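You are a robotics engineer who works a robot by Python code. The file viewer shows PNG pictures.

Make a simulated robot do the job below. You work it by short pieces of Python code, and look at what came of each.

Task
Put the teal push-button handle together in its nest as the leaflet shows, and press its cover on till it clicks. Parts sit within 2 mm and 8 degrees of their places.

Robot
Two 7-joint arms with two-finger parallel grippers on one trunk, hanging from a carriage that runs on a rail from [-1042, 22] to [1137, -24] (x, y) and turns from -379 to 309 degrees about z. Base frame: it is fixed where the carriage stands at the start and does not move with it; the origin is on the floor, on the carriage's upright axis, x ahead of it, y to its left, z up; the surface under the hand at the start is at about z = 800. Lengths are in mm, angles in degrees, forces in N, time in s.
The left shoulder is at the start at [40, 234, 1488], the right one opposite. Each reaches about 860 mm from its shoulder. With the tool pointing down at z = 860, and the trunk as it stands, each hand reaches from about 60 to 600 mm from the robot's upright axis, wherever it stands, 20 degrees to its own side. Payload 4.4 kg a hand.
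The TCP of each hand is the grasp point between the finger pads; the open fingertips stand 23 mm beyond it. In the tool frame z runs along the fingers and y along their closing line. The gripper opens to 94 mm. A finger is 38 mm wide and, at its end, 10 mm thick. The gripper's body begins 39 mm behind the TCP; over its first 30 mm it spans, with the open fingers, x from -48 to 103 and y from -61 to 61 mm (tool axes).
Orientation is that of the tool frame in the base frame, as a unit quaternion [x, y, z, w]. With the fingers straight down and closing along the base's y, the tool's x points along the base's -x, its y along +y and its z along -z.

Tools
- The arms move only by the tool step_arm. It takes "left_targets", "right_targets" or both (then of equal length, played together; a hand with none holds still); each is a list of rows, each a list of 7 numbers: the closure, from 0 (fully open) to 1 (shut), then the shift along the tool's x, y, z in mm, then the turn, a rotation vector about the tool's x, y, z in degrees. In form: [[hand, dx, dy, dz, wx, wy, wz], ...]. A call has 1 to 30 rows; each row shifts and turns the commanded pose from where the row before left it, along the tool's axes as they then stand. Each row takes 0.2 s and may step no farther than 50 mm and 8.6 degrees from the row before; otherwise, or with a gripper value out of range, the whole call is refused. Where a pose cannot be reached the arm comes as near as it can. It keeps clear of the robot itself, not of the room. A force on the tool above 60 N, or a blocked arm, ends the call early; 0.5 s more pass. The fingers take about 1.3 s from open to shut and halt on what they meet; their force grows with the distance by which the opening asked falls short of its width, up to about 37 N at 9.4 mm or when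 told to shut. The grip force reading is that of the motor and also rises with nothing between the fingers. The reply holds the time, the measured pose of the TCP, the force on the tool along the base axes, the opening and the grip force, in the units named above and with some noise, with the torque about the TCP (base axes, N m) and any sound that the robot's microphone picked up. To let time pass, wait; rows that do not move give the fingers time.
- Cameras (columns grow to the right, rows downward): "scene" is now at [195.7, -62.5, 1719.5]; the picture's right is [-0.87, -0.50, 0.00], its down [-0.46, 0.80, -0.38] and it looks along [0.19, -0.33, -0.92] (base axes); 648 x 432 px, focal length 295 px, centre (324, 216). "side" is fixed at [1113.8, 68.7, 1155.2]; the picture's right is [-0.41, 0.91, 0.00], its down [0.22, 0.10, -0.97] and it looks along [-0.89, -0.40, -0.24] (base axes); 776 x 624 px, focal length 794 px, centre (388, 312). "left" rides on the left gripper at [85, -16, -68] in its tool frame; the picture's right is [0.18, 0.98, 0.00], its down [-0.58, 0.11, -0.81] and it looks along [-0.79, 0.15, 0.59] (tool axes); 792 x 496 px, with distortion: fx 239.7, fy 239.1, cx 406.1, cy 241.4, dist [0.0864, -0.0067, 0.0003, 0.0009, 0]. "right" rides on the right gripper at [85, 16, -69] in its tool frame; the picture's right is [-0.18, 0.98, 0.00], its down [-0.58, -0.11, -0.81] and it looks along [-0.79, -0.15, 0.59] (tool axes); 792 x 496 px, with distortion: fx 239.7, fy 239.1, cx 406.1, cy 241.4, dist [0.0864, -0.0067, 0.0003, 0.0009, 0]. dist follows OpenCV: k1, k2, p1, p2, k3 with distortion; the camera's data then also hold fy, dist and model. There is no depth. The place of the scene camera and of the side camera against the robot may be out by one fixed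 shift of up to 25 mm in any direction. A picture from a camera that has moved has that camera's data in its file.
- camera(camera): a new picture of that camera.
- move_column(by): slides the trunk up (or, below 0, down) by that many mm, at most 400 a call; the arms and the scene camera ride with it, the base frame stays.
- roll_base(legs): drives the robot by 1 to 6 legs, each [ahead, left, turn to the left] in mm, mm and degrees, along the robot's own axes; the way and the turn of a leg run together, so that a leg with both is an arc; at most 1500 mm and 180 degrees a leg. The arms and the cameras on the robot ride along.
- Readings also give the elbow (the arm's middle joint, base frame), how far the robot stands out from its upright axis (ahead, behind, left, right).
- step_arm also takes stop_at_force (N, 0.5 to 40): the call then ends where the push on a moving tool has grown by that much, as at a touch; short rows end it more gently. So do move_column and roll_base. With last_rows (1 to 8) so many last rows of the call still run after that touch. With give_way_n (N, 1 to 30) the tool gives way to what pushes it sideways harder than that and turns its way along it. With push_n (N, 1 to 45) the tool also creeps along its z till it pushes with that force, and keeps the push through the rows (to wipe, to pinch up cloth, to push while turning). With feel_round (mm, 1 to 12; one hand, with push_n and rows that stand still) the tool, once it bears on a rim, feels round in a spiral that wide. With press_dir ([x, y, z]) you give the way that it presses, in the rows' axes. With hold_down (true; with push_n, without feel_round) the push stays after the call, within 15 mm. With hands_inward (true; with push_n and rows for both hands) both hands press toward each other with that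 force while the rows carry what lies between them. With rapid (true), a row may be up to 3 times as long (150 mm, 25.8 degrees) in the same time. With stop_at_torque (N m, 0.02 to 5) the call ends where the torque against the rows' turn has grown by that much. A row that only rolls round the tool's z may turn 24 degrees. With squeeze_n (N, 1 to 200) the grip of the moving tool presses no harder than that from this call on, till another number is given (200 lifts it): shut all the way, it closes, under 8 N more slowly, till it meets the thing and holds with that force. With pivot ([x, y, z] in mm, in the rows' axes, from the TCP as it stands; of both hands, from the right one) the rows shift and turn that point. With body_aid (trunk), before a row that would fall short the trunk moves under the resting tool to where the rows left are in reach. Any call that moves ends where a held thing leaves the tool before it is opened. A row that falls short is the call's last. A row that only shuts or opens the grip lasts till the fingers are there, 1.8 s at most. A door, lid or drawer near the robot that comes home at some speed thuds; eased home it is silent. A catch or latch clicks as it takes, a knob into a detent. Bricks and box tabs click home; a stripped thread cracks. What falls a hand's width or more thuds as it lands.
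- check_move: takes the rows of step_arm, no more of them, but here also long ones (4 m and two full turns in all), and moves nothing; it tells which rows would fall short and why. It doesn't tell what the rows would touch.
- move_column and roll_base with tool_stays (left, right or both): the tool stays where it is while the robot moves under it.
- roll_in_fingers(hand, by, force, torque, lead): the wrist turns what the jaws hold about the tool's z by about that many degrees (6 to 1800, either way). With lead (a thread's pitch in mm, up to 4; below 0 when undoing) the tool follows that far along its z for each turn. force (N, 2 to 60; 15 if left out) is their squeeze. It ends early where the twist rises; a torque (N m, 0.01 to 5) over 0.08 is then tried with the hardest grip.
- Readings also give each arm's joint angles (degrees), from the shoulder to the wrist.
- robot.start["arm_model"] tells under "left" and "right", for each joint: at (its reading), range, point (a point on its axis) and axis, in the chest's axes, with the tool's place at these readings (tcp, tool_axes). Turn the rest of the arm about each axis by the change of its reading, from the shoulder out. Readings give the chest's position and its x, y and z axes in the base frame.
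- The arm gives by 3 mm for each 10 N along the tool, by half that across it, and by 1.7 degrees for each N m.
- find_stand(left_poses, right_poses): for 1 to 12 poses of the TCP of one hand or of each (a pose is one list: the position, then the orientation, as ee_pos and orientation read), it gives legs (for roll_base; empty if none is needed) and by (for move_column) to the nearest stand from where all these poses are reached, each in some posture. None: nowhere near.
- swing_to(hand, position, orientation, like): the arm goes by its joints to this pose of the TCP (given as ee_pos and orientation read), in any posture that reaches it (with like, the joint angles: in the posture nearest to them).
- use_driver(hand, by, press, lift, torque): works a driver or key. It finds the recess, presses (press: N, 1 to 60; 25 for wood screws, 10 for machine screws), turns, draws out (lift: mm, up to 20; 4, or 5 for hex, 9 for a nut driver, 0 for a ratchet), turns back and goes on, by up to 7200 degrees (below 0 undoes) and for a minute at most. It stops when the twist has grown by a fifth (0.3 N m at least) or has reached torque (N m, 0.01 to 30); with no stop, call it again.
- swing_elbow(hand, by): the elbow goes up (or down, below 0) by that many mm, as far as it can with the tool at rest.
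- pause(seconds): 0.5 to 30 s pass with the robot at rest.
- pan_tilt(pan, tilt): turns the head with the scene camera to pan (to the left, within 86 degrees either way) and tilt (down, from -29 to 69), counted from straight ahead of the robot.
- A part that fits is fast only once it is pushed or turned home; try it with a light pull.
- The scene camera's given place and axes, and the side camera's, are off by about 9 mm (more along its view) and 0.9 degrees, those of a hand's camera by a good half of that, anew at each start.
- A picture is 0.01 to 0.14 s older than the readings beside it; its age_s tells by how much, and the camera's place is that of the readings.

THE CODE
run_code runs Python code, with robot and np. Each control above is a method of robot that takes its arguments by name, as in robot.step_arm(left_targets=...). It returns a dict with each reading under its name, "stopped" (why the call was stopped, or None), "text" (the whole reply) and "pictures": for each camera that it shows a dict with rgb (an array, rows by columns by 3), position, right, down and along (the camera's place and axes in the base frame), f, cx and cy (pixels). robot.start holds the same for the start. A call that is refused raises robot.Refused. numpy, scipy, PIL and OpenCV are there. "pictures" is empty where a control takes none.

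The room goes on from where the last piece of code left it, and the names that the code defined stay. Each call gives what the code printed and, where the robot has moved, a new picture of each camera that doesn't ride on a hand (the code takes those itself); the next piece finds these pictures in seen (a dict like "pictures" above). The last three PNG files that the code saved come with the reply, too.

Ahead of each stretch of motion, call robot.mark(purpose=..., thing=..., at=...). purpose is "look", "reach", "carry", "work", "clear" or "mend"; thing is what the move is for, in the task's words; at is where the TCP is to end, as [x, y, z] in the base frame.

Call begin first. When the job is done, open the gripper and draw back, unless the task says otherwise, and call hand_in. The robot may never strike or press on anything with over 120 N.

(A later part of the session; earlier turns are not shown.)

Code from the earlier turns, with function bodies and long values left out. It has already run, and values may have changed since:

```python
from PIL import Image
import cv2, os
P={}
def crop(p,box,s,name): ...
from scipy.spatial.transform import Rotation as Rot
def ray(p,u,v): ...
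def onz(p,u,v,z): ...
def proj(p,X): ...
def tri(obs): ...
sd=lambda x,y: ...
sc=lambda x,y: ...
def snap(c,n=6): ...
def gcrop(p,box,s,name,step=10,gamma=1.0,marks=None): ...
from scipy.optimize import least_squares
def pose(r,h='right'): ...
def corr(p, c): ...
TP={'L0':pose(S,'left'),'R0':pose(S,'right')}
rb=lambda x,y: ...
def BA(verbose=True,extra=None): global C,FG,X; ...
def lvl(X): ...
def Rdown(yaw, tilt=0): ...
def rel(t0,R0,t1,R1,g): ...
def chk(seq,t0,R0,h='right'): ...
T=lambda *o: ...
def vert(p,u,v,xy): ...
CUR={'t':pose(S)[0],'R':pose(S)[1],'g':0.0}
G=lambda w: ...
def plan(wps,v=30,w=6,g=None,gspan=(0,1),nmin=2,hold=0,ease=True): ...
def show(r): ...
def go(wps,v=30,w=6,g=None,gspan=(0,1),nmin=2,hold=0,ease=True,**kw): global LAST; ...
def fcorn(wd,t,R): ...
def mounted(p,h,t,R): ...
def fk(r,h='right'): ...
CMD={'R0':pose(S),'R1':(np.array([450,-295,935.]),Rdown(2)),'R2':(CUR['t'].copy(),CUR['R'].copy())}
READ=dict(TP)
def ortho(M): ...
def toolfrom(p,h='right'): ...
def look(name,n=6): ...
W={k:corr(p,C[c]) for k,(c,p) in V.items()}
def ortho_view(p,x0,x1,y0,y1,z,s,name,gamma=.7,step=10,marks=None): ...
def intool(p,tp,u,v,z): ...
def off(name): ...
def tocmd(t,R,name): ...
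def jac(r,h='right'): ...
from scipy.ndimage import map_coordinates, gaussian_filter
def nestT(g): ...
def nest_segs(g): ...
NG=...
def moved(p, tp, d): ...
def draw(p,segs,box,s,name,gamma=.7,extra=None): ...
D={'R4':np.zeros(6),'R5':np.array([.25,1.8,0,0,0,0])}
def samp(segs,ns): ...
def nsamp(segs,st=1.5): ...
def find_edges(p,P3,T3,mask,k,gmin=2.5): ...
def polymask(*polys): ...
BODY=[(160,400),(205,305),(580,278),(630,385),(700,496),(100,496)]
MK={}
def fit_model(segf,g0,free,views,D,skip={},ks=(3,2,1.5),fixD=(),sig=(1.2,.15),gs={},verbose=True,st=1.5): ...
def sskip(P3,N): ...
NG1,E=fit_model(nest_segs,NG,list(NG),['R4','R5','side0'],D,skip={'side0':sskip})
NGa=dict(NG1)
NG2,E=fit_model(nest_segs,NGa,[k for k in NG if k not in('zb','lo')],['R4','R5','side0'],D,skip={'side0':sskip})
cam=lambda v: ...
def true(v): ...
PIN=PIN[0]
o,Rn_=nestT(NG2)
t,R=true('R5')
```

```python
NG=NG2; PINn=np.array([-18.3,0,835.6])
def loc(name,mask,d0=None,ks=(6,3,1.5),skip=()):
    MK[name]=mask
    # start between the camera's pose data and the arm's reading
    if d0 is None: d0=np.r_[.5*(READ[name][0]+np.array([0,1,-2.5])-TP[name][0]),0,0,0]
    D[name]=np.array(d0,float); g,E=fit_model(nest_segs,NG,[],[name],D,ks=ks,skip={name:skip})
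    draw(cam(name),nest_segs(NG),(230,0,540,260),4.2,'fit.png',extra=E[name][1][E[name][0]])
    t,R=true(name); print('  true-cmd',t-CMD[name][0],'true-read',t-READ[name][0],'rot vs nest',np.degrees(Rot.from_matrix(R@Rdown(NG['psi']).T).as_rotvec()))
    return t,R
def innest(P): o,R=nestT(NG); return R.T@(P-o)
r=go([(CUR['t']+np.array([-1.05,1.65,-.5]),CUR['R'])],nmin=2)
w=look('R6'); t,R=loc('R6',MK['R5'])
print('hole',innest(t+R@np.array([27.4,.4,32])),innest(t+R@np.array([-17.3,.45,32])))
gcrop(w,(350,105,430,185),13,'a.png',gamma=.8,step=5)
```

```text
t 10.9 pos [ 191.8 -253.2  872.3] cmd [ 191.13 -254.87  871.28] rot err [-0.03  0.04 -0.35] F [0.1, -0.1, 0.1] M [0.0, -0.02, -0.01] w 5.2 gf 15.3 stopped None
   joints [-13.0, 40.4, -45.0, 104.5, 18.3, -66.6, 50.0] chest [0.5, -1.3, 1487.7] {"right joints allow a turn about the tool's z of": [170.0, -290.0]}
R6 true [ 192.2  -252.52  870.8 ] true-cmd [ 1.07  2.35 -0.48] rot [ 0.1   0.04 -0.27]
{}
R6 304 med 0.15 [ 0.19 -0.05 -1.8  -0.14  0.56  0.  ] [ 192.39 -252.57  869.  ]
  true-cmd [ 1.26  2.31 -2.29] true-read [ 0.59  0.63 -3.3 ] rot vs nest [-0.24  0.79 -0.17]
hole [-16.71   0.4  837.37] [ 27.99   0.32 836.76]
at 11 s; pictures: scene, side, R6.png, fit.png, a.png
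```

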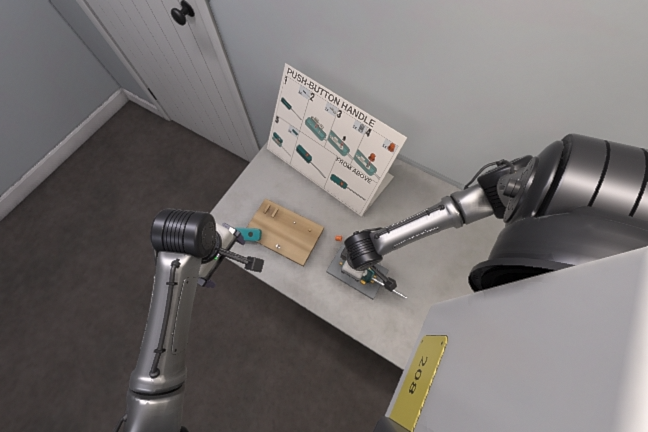

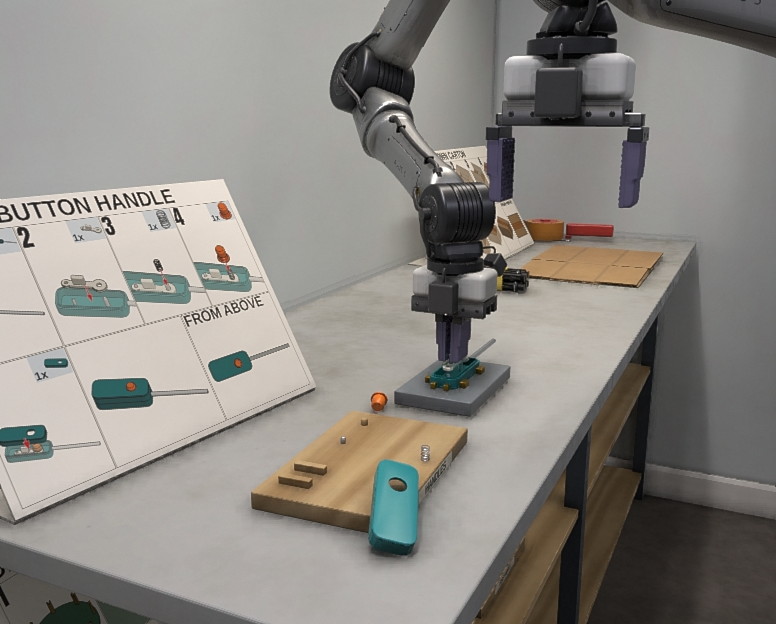

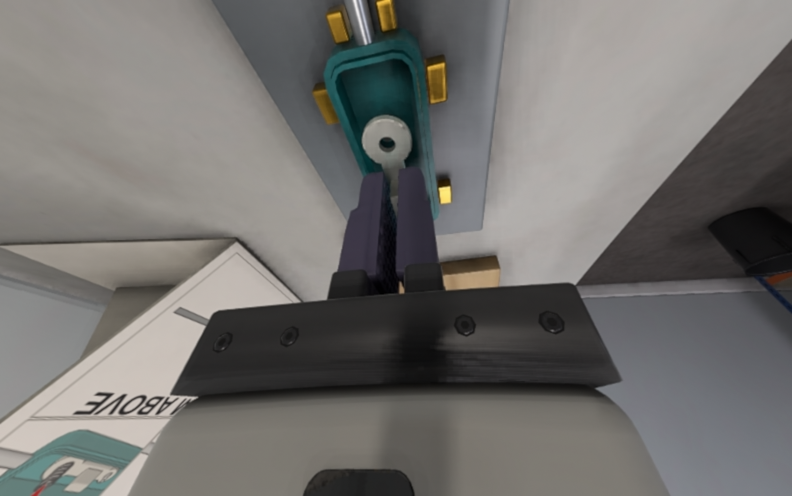

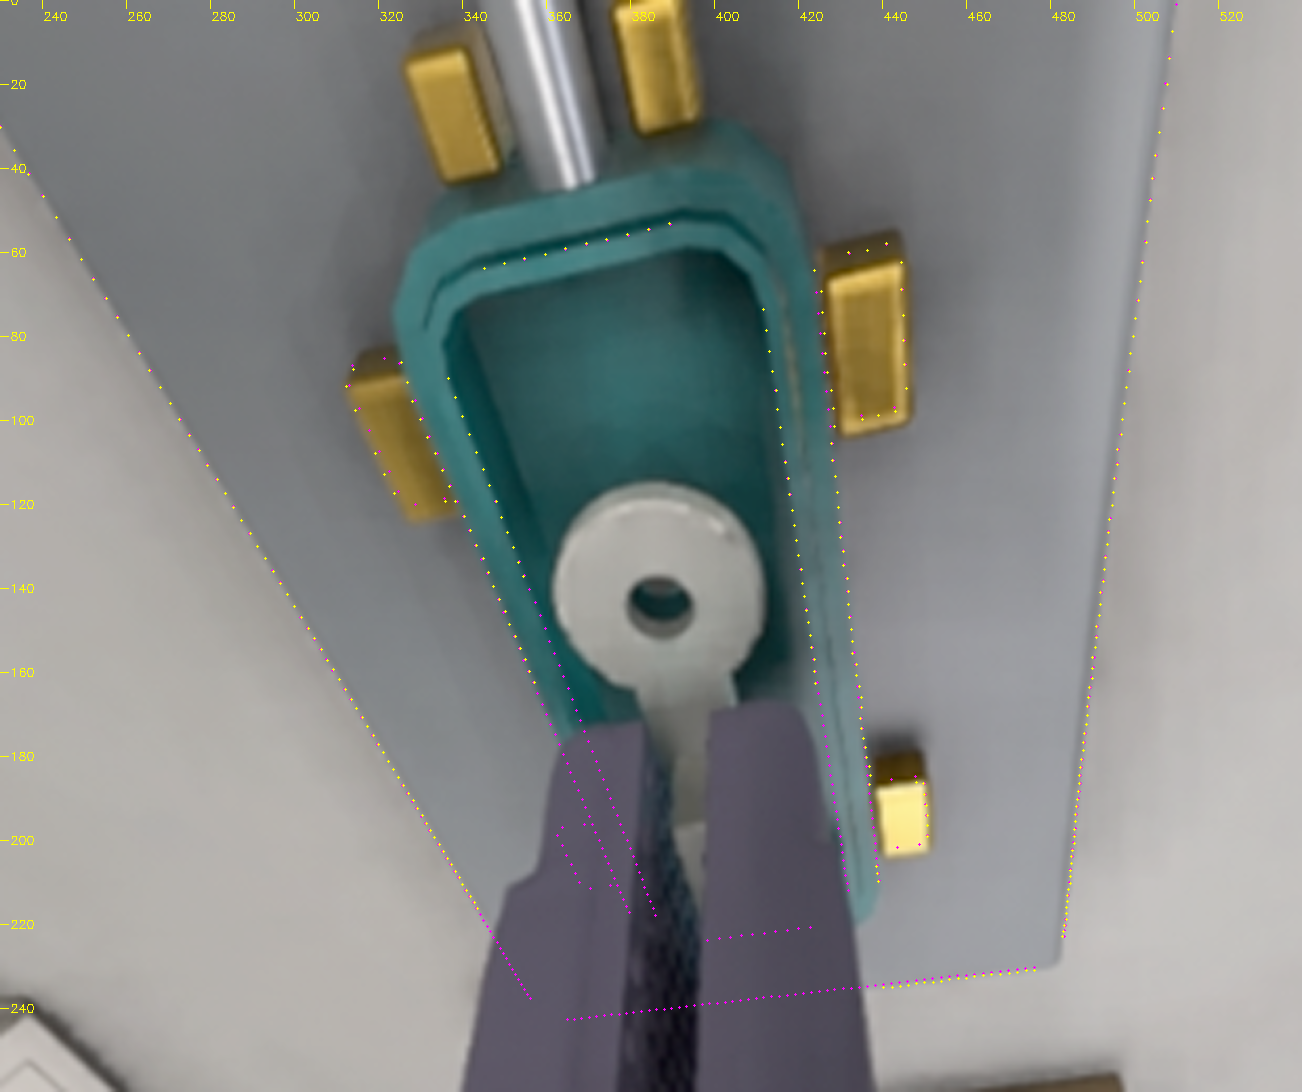

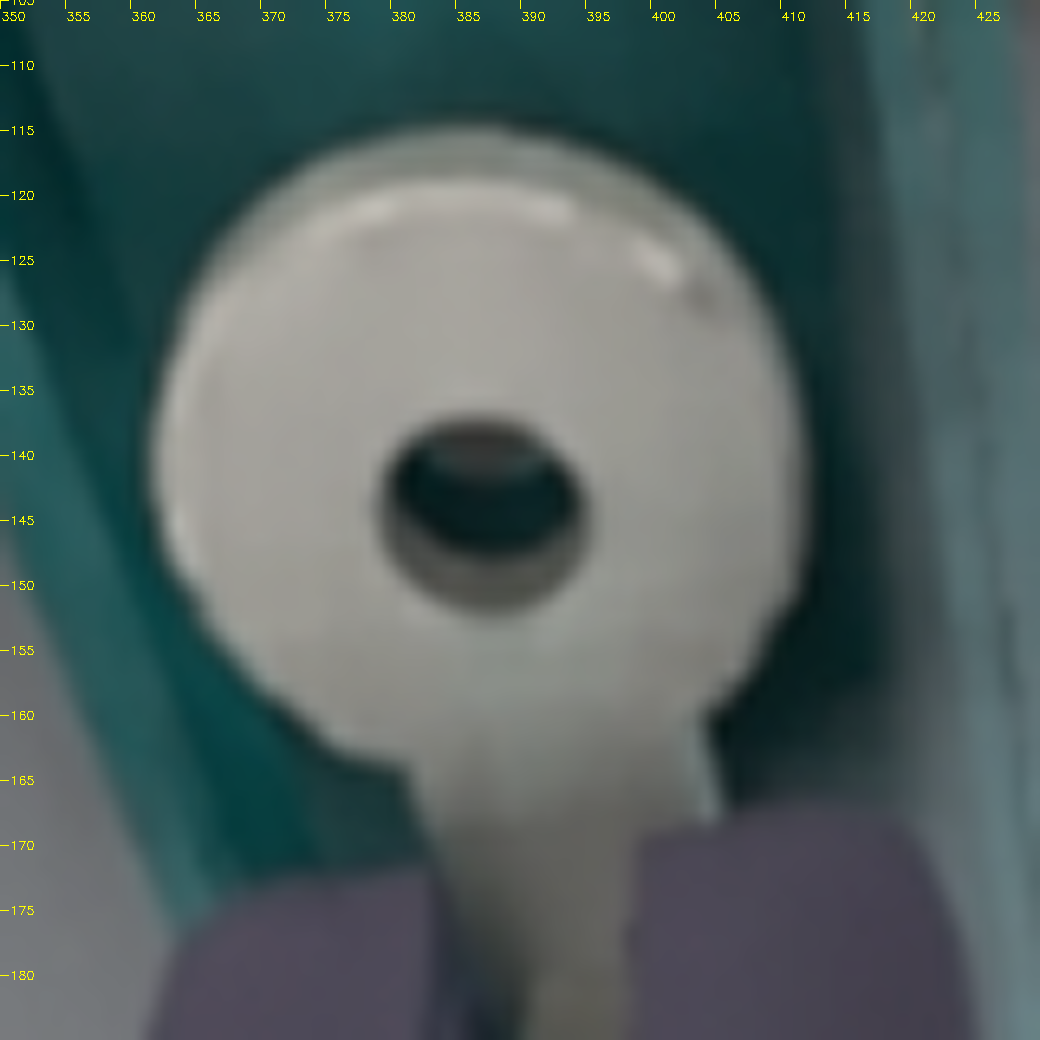

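```python
def coarse(name,segs,d0,rng=4,step=.5,skip=(),zr=(0,)):
    p=W[name]; P3,T3,N=samp(segs,nsamp(segs,2.)); keep=~np.isin(N,skip); P3,T3,N=P3[keep],T3[keep],N[keep]
    img=gaussian_filter((p['rgb']/255.)**.7*255,(.8,.8,0)); gy,gx=np.gradient(img,axis=(0,1)); best=[]
    wt=np.where(np.isin(N,['lipend','blkend','blkend2']),3.,1.)
    for dz in zr:
      for dx in np.arange(-rng,rng+.01,step):
        for dy in np.arange(-rng,rng+.01,step):
            d=d0+np.array([dx,dy,dz,0,0,0]); q=moved(p,TP[name],d); uv=proj(q,P3); tg=proj(q,P3+.2*T3)-uv; tg/=np.linalg.norm(tg,axis=1)[:,None]
            rl=P3-q['position']; ok=(rl@q['along']/np.linalg.norm(rl,axis=1)>.45)&(uv[:,0]>2)&(uv[:,0]<789)&(uv[:,1]>2)&(uv[:,1]<493)
            ui=np.clip(uv,0,[791,495]).astype(int); ok&=MK[name][ui[:,1],ui[:,0]]==0
            g=np.linalg.norm(-gx[ui[:,1],ui[:,0]]*tg[:,1:2]+gy[ui[:,1],ui[:,0]]*tg[:,:1],axis=1)
            best.append(((np.sqrt(g)*wt)[ok].sum()/wt[ok].sum(),d))
    return max(best,key=lambda b:b[0])[1]
def loc(name,mask,d0=None,ks=(2.5,1.5),skip=(),box=(230,0,540,260)):
    MK[name]=mask
    if d0 is None:
        d0=np.r_[.5*(READ[name][0]+np.array([-.5,1,-2.9])-TP[name][0])+np.array([-.4,.4,-.5]),0,0.15,0]
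        d0=coarse(name,nest_segs(NG),d0,skip=skip,zr=(-1,0,1))
    D[name]=np.array(d0,float); g,E=fit_model(nest_segs,NG,[],[name],D,ks=ks,skip={name:skip})
    draw(cam(name),nest_segs(NG),box,1300/(box[2]-box[0]),'fit.png',extra=E[name][1][E[name][0]])
    t,R=true(name); print('  true-cmd',t-CMD[name][0],'true-read',t-READ[name][0],'rot vs nest',np.degrees(Rot.from_matrix(R@Rdown(NG['psi']).T).as_rotvec()))
    return t,R
t,R=loc('R6',MK['R5'])
print('hole',innest(t+R@np.array([27.4,.4,32])),innest(t+R@np.array([-17.3,.45,32])))
o,Rn_=nestT(NG); print('pin px',proj(cam('R6'),o+Rn_@PINn), proj(cam('R6'),o+Rn_@(PINn+[2.2,0,0])))
```

```text
{}
R6 311 med 0.1 [-1.54 -0.03 -1.63 -0.12  0.29 -0.01] [ 190.66 -252.55  869.17]
  true-cmd [-0.47  2.32 -2.12] true-read [-1.14  0.65 -3.13] rot vs nest [-0.22  0.51 -0.17]
hole [-18.29   0.39 837.41] [ 26.41   0.3  837.01]
pin px [[386.71 137.41]] [[387.99 142.11]]
at 11 s; pictures: fit.png
```

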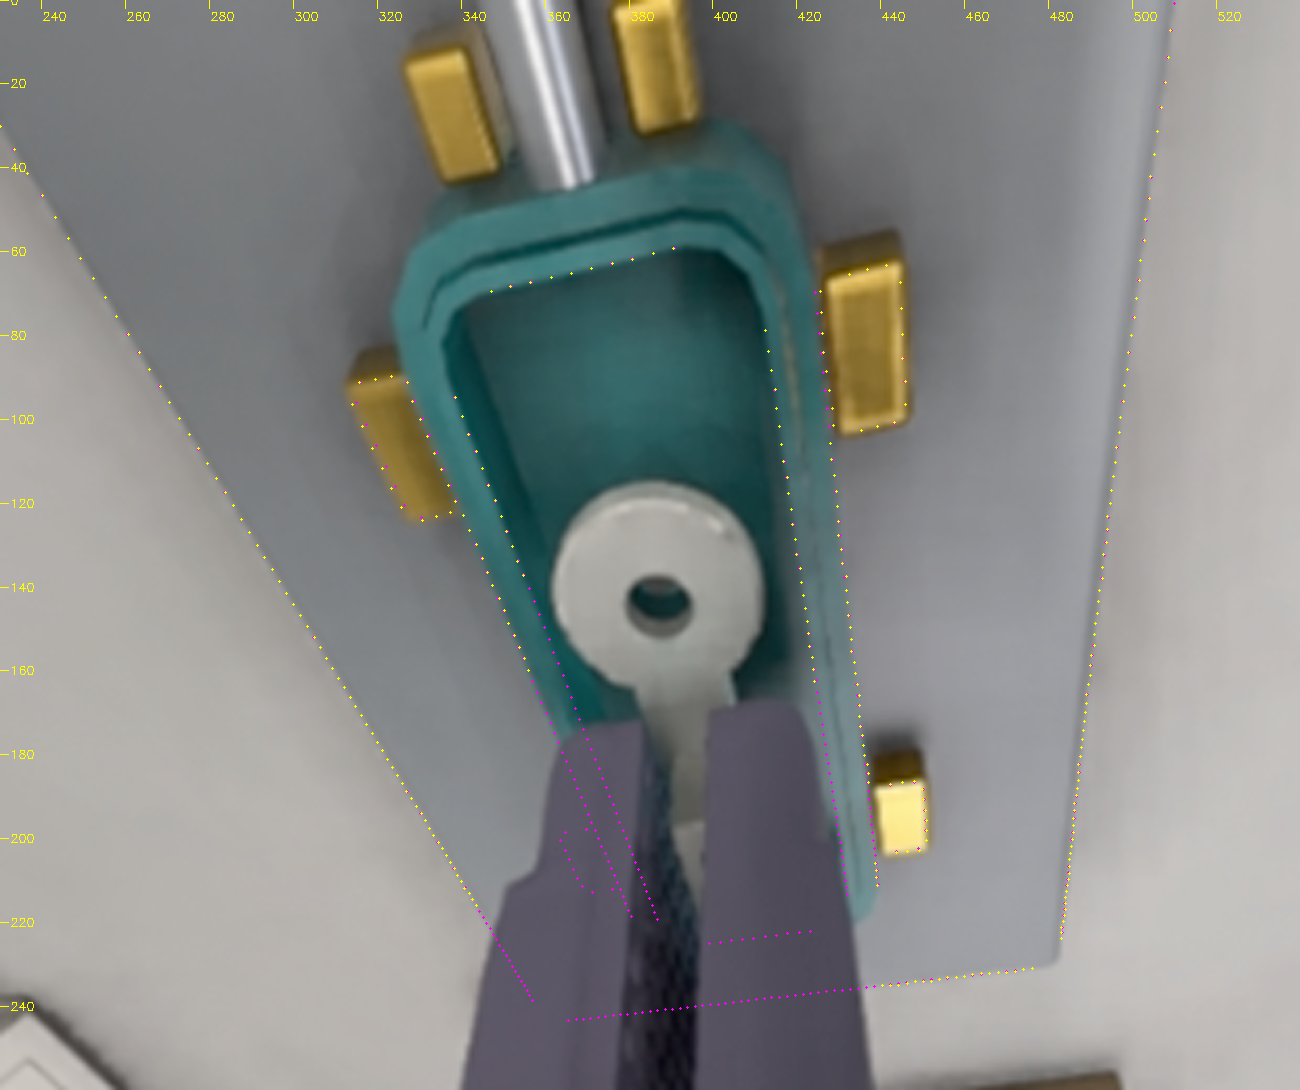

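```python
robot.mark(purpose='carry',thing='lever',at=[191.1,-255.2,857.3])
r=go([(CUR['t']+np.array([0,-.3,-2]),CUR['R']),(CUR['t']+np.array([0,-.3,-14]),CUR['R'])],v=2.5,ease=False,stop_at_force=4)
w=look('R7'); t,R=loc('R7',MK['R5'])
print('hole',innest(t+R@np.array([27.4,.4,32])),innest(t+R@np.array([-17.3,.45,32])))
gcrop(w,(340,95,440,195),11,'a.png',gamma=.6,step=5)
sd4=snap('side'); gcrop(sd4,(420,325,495,395),14,'c.png',gamma=.7,step=5)
```

```text
t 12.5 pos [ 191.4 -253.8  857.1] cmd [ 191.13 -255.17  857.28] rot err [ 0.09  0.04 -0.35] F [0.6, 0.4, 0.1] M [-0.02, 0.02, 0.0] w 5.2 gf 15.9 stopped None
   joints [-12.6, 39.3, -45.3, 101.4, 18.1, -64.7, 49.2] chest [0.6, -1.3, 1487.7] {"right joints allow a turn about the tool's z of": [170.0, -290.0]}
R7 true [ 191.52 -254.49  856.17] true-cmd [ 0.39  0.68 -1.11] rot [ 0.17  0.11 -0.24]
{}
R7 307 med 0.09 [-0.67  1.84 -1.15 -0.03  0.25 -0.05] [ 190.85 -252.65  855.02]
  true-cmd [-0.28  2.52 -2.26] true-read [-0.55  1.15 -2.08] rot vs nest [-0.05  0.55 -0.19]
hole [-18.12   0.39 823.29] [ 26.58   0.3  822.86]
at 13 s; pictures: scene, side, fit.png, a.png, c.png
```

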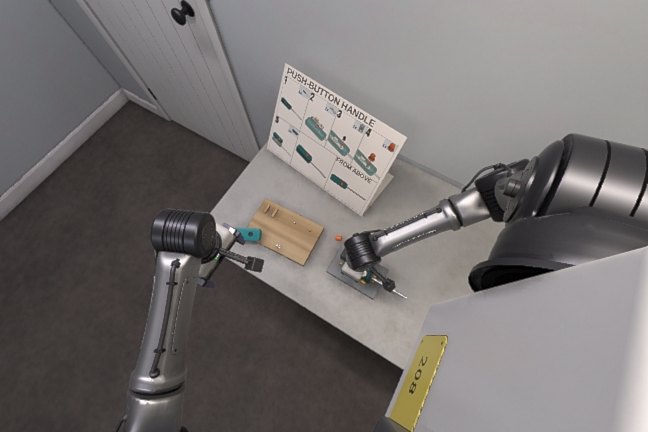

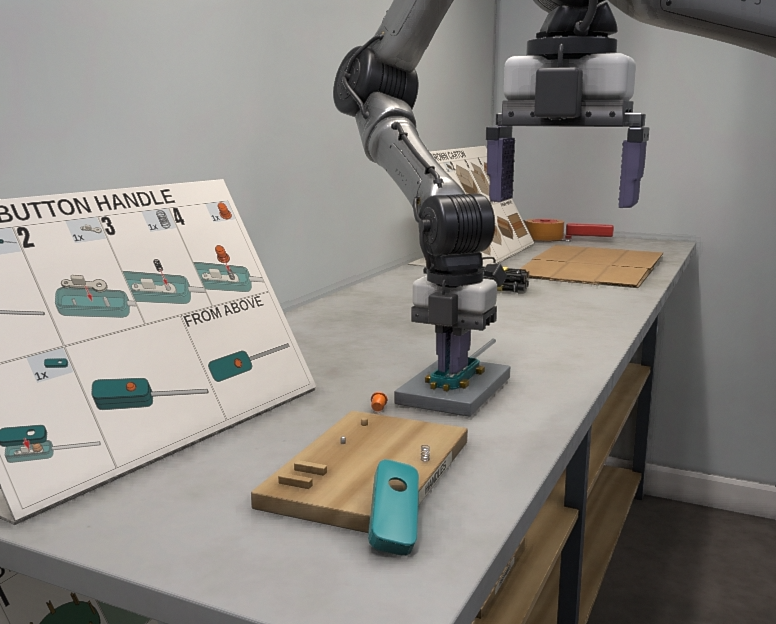

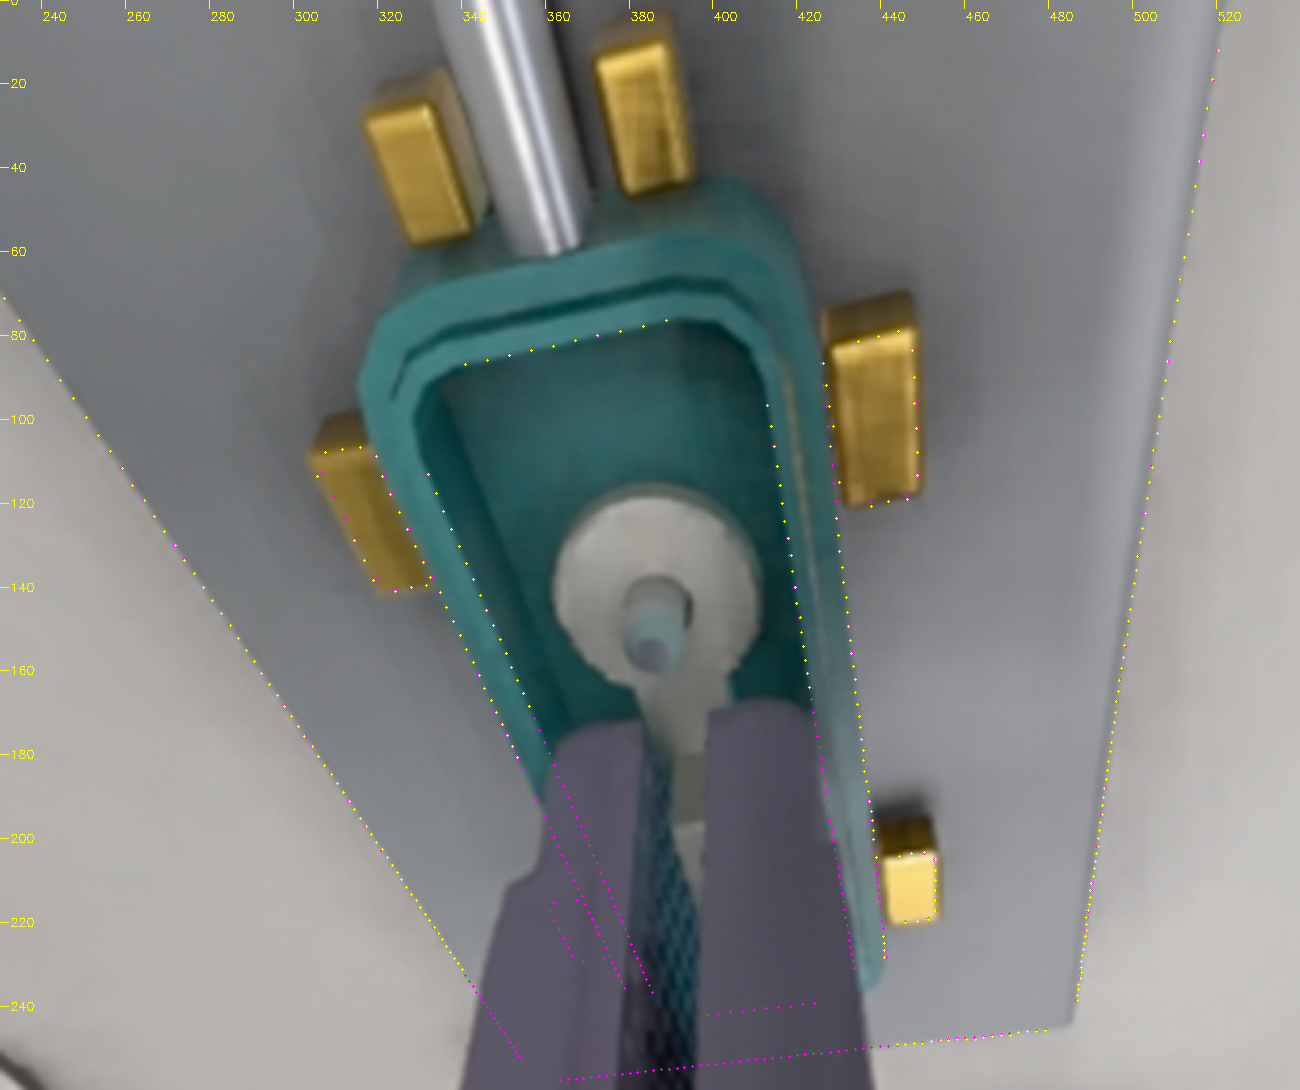

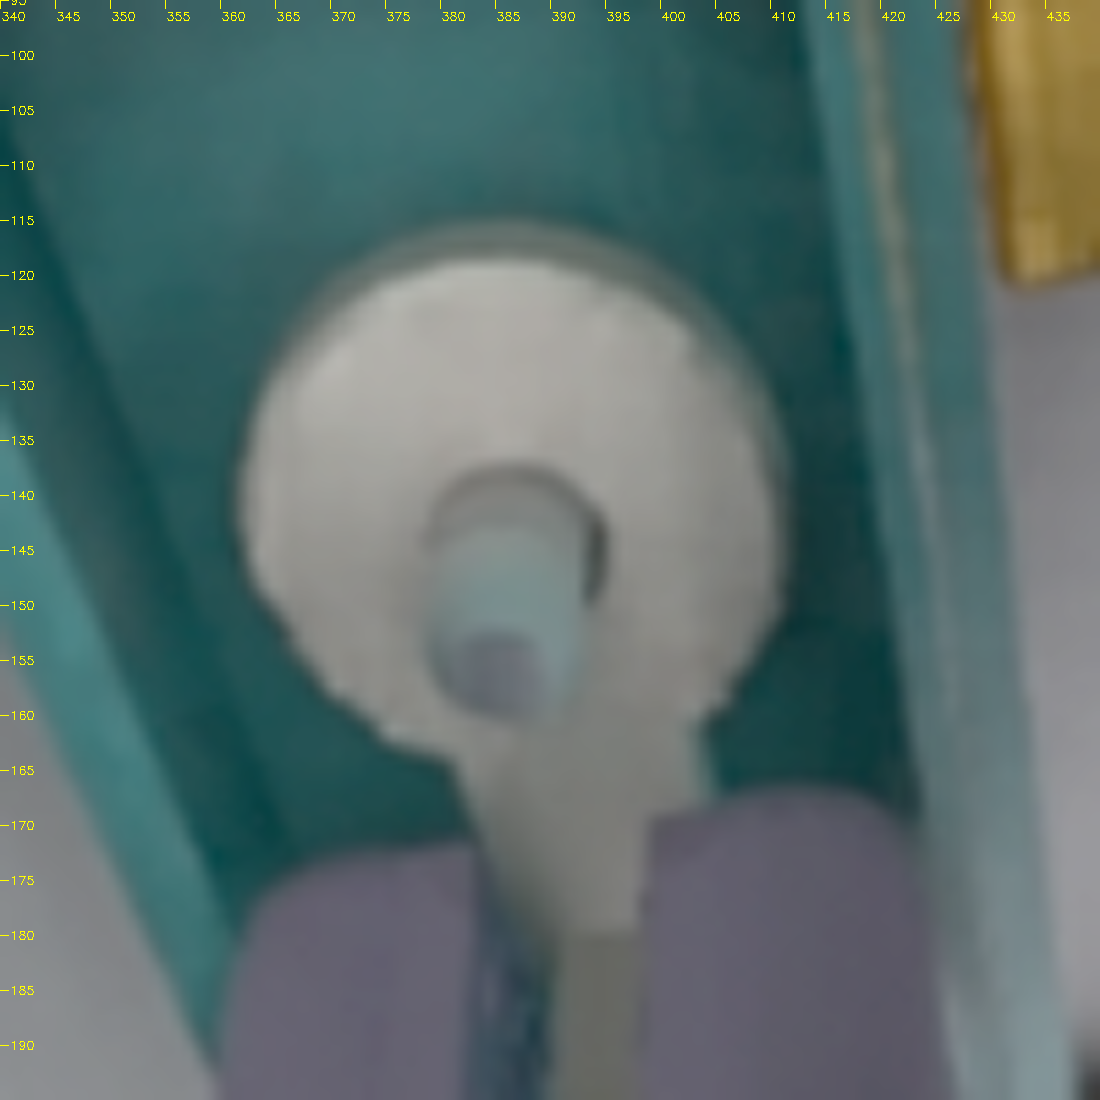

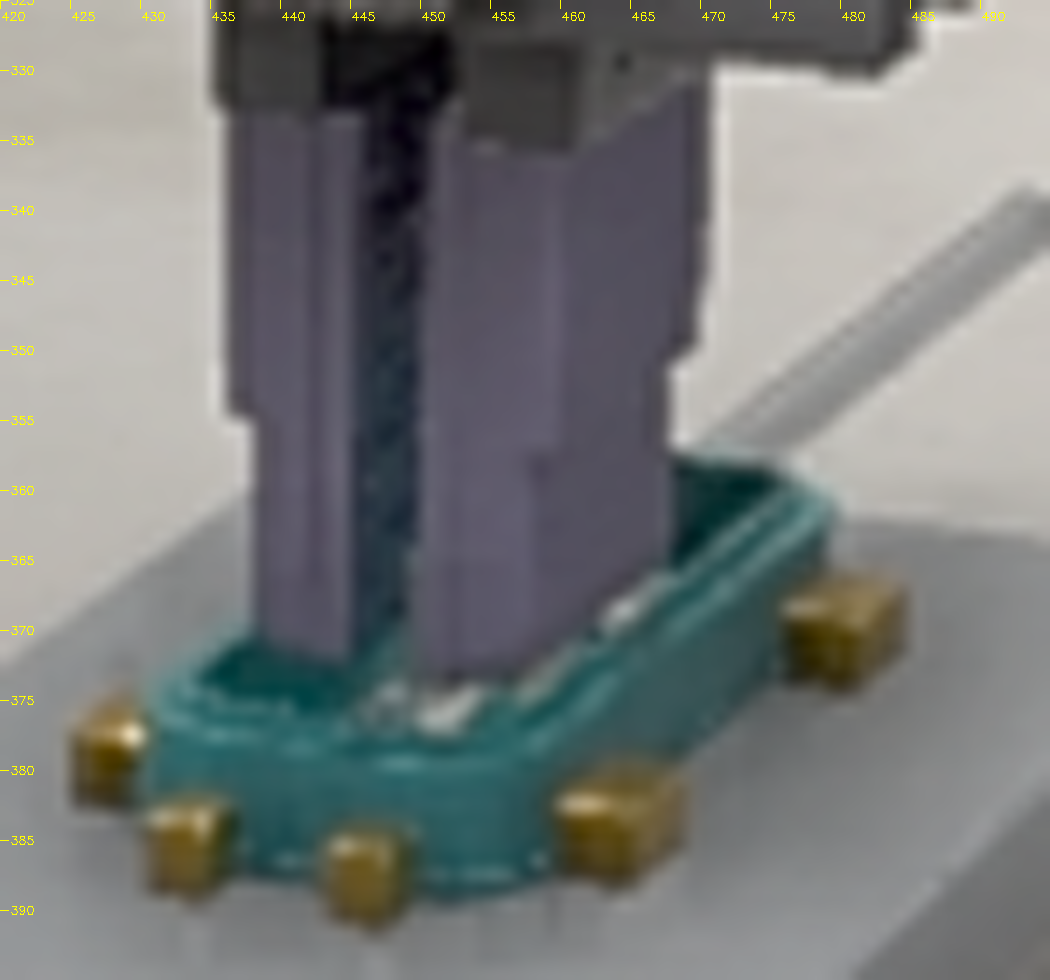

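```python
print(tri([(cam('R4'),375.8,85.6),(cam('R7'),385,156.2),(W['side0'],460.2,360.5)]))
print('floor edge',[innest(onz(cam('R7'),343,106,z)) for z in(818,820,822)])
r=go([(CUR['t']+np.array([0,-.2,-1.6]),CUR['R'])],nmin=1,stop_at_force=4)
robot.mark(purpose='clear',thing='lever',at=[191,-255.4,880])
r=robot.step_arm(right_targets=[[G(9),0,0,0,0,0,0]]); LAST=r; CUR['g']=G(9); show(r)
w=look('R8'); gcrop(w,(340,95,440,225),8,'a.png',gamma=.6,step=10)
chk([((191,-255,880),Rdown(-1.5)),((400,-203,885),Rdown(-1.5)),((442,-199,848),Rdown(-1.5)),((440,-200,885),Rdown(-1.5))],CUR['t'],CUR['R']);
```

```text
(array([ 163.05, -251.96,  835.35]), [np.float64(0.1), np.float64(0.2), np.float64(0.3)])
floor edge [array([-31.99, -14.61, 818.  ]), array([-32.8 , -13.95, 820.  ]), array([-33.61, -13.29, 822.  ])]
t 13.2 pos [ 190.9 -252.9  856.7] cmd [ 191.13 -255.37  855.68] rot err [ 0.09  0.04 -0.35] F [0.0, -1.4, -0.5] M [-0.02, 0.0, -0.01] w 5.2 gf 16.2 stopped None
   joints [-12.5, 39.1, -45.4, 101.1, 18.1, -64.5, 49.1] chest [0.6, -1.3, 1487.7] {"right joints allow a turn about the tool's z of": [170.0, -290.0]}
t 13.9 pos [ 190.9 -252.9  856.7] cmd [ 191.13 -255.37  855.68] rot err [ 0.09  0.04 -0.35] F [0.2, 0.2, 0.2] M [0.02, 0.0, -0.03] w 8.3 gf 0.0 stopped None
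   joints [-12.5, 39.1, -45.4, 101.1, 18.1, -64.5, 49.1] chest [0.6, -1.3, 1487.7] {'left_mean force': [0.26, -0.3, 0.07], 'right_mean force': [0.15, 0.07, 0.07], "right joints allow a turn about the tool's z of": [170.0, -290.0]}
R8 true [ 191.96 -253.75  853.94] true-cmd [ 0.83  1.62 -1.75] rot [ 0.13  0.07 -0.24]
every row is in reach
at 14 s; pictures: scene, side, R8.png, a.png
```

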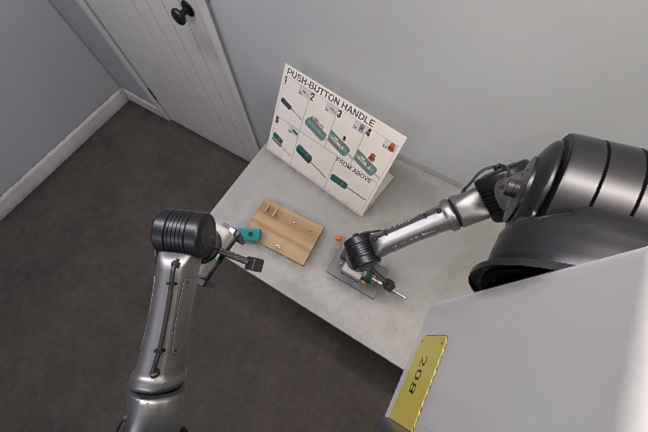

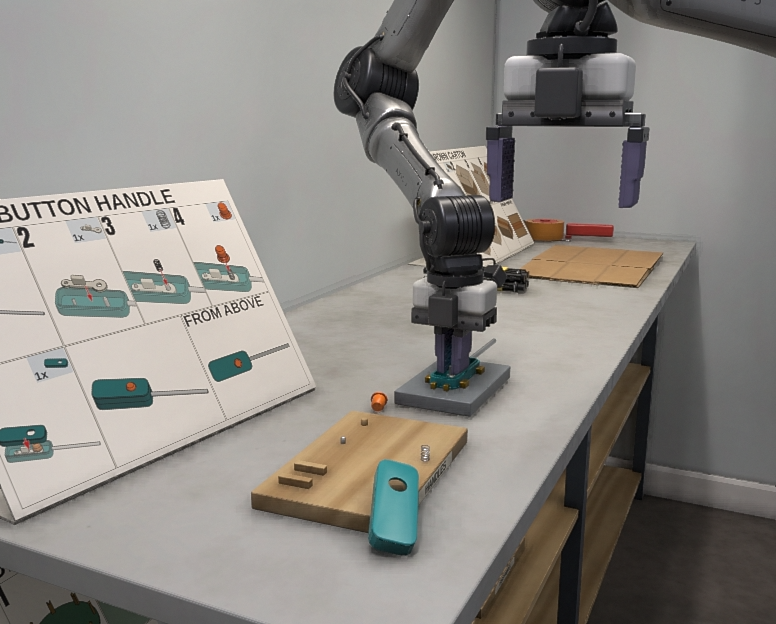

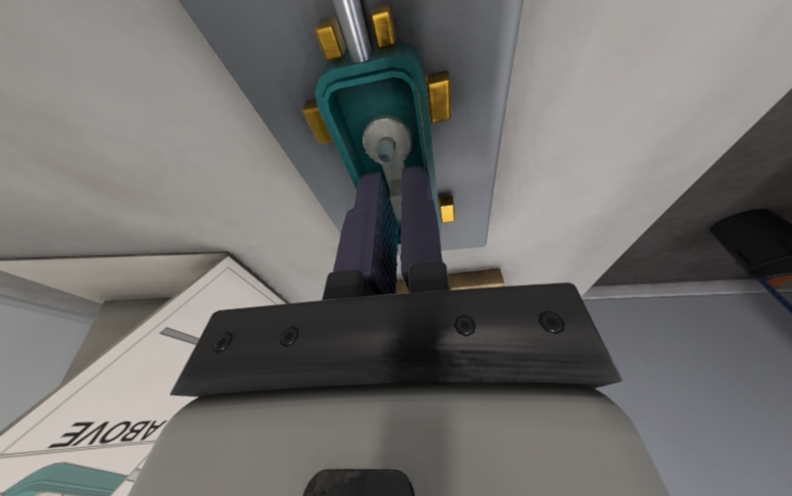

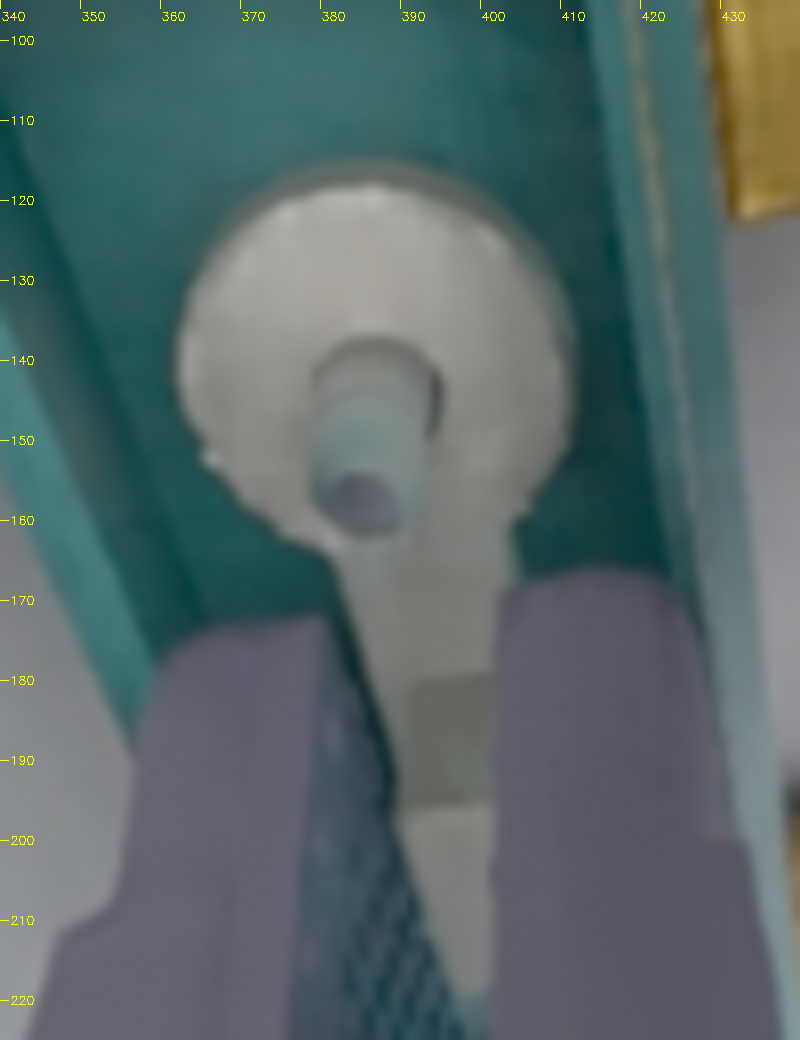

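```python
t,R=loc('R8',polymask(BODY,[(356,130),(370,110),(402,110),(416,130),(414,162),(428,164),(438,200),(452,290),(321,300),(342,208),(353,170)]))
robot.mark(purpose='reach',thing='spring',at=[441.5,-199.5,849])
r=go([((191.2,-255.4,868),CUR['R']),((205,-252,886),Rdown(-1.5)),((300,-229,895),Rdown(-1.5)),((428,-200,878),Rdown(-1.5))],v=30,g=G(28),gspan=(.3,.9))
w=look('R9')
sd9=snap('side'); gcrop(sd9,(420,335,495,395),14,'c.png',gamma=.7,step=5)
m=proj(w,np.array([X['spring top'],X['spring top']-[0,0,14.8]])); print(m)
gcrop(w,(335,95,465,240),8,'a.png',gamma=.8,marks=m)
```

```text
{}
R8 288 med 0.14 [-1.05  0.98 -0.25  0.17  0.26  0.  ] [ 190.91 -252.77  853.69]
  true-cmd [-0.22  2.6  -2.  ] true-read [ 0.01  0.13 -3.01] rot vs nest [ 0.09  0.53 -0.14]
t 16.5 pos [ 427.5 -197.9  878.9] cmd [ 428. -200.  878.] rot err [ 0.    0.23 -0.22] F [0.0, 0.4, 0.4] M [-0.01, -0.03, -0.01] w 28.3 gf 0.1 stopped None
   joints [17.1, 22.2, -45.0, 75.0, 29.1, -74.2, 35.4] chest [0.7, -1.2, 1488.3] {"right joints allow a turn about the tool's z of": [170.0, -240.0]}
R9 true [ 426.99 -198.07  877.08] true-cmd [-1.01  1.93 -0.92] rot [ 0.1   0.33 -0.18]
[[402.02 173.05]
 [402.21 157.17]]
at 16 s; pictures: scene, side, R9.png, c.png, a.png
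```

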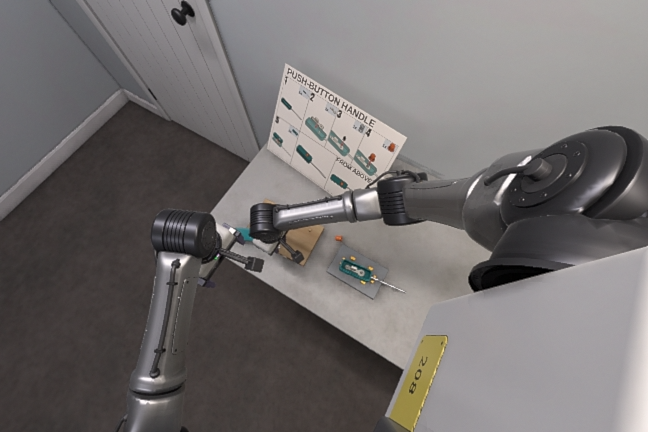

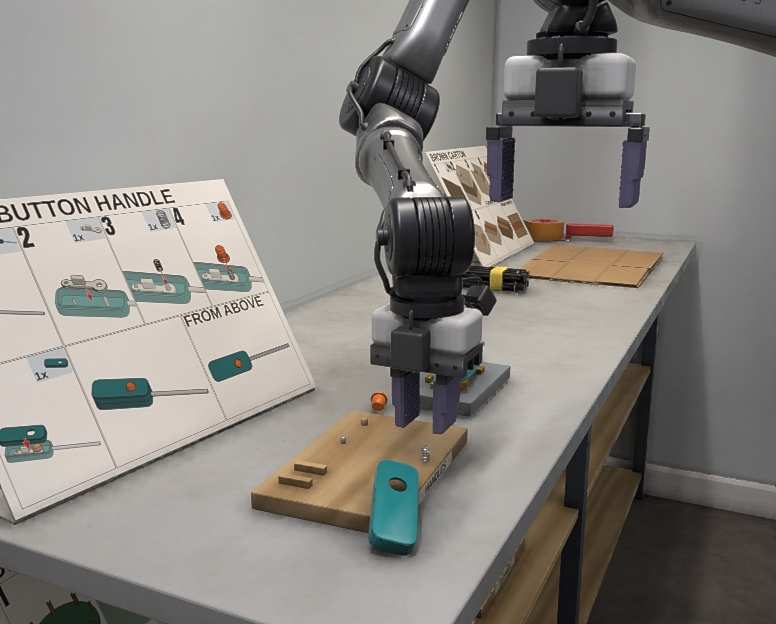

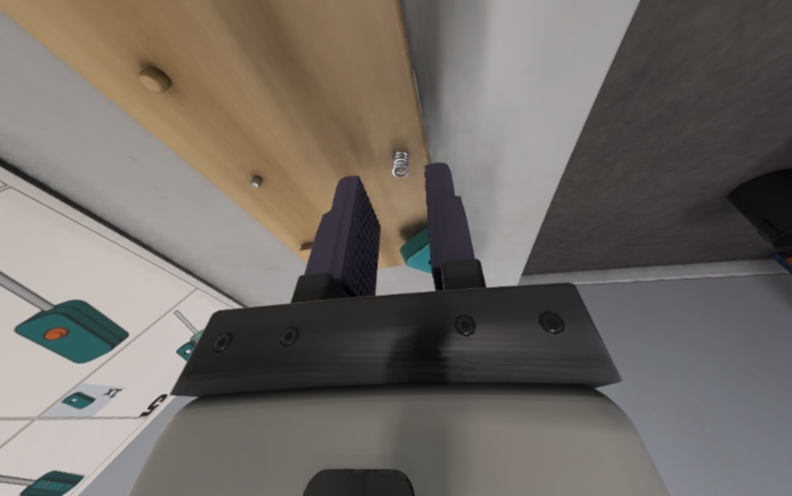

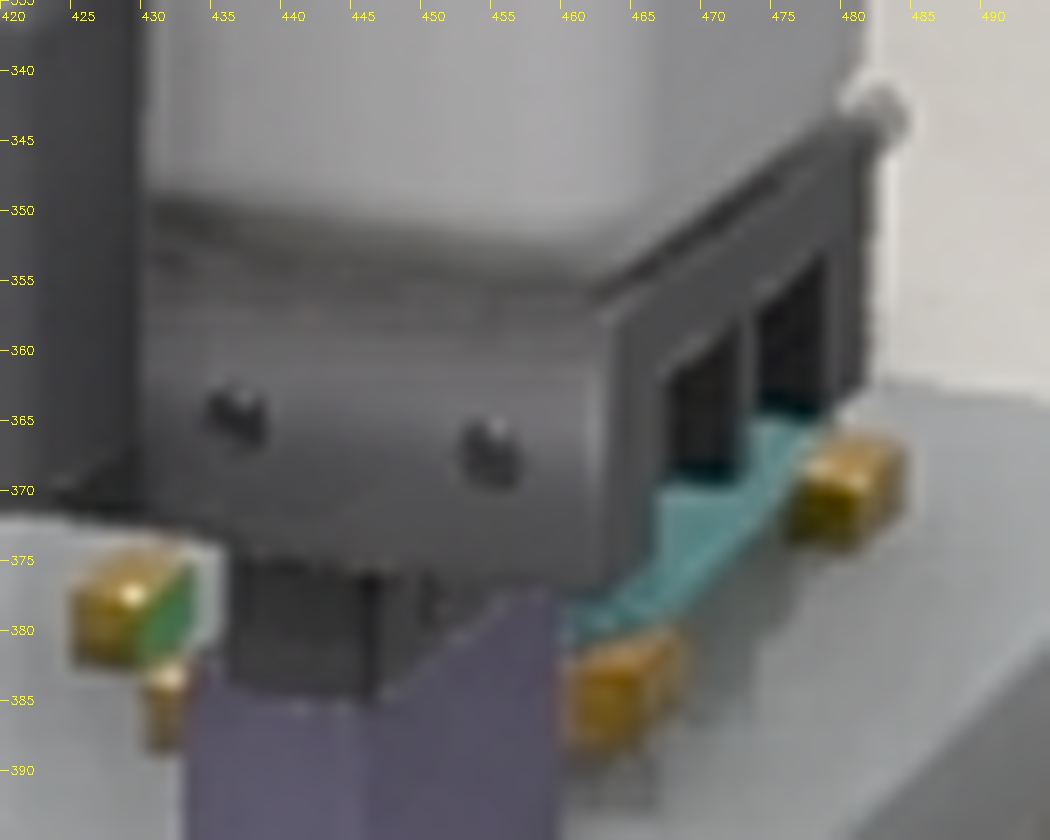

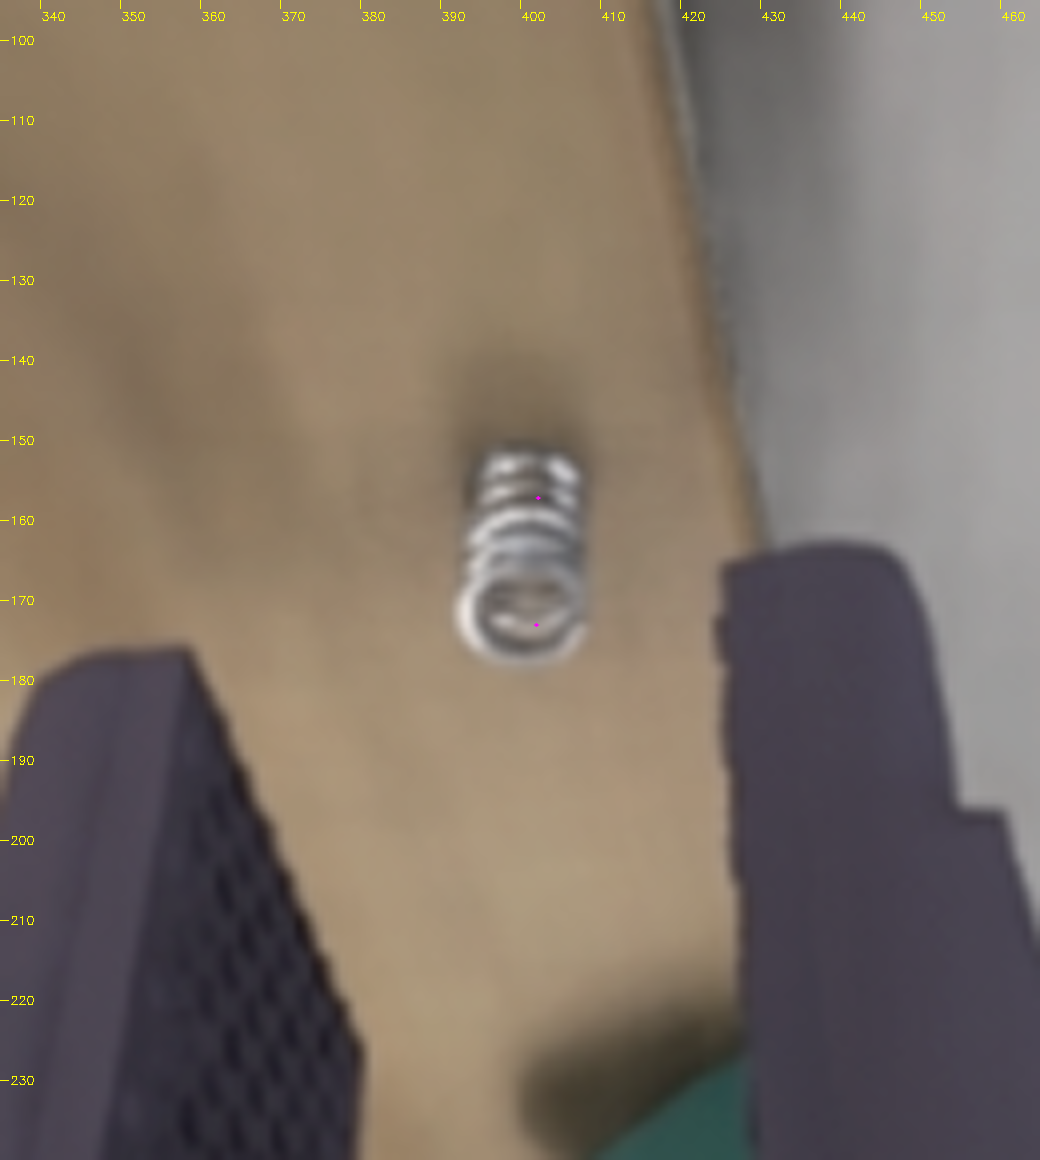

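```python
sc9=snap('scene',10)
gcrop(sc9,(320,235,420,310),12,'a.png',gamma=.9,step=5)
gcrop(P['scene'],(320,235,420,310),12,'b.png',gamma=.9,step=5)
gcrop(sd9,(385,320,520,425),9,'c.png',gamma=.7)
print(r['text'])
```

```text
clock: 16.5
left_ee_pos: [443.2, -72.4, 1101.4]
left_orientation: [0.0, 1.0, 0.0, 0.0]
left_wrist_force: [0.3, -0.8, 0.5]
left_moment: [0.01, -0.02, 0.02]
left_grip_width: 93.9
left_grip_force: 0.0
left_joint angles: [41.3, 1.5, -64.3, 86.3, 38.2, -102.7, 66.8]
left_elbow: [296.3, 216.1, 1212.3]
right_ee_pos: [427.5, -197.9, 878.9]
right_orientation: [0.015, 1.0, 0.0, -0.002]
right_wrist_force: [0.0, 0.4, 0.4]
right_moment: [-0.01, -0.03, -0.01]
right_grip_width: 28.3
right_grip_force: 0.1
right_joint angles: [17.1, 22.2, -45.0, 75.0, 29.1, -74.2, 35.4]
right_elbow: [167.0, -356.2, 1154.7]
right joints allow a turn about the tool's z of: [170.0, -240.0]
trunk travel left (down, up): [-625.0, 145.0]
robot x, y, heading: [-2.2, 0.6, 0.1]
stands out: [494.0, 94.0, 304.0, 440.0]
chest position: [0.7, -1.2, 1488.3]
chest axes: [[1.0, 0.0, 0.0001], [0.0, 1.0, 0.0001], [-0.0001, -0.0001, 1.0]]
head pan, tilt: [-60.3, 67.5]
at 16 s; pictures: a.png, b.png, c.png
```

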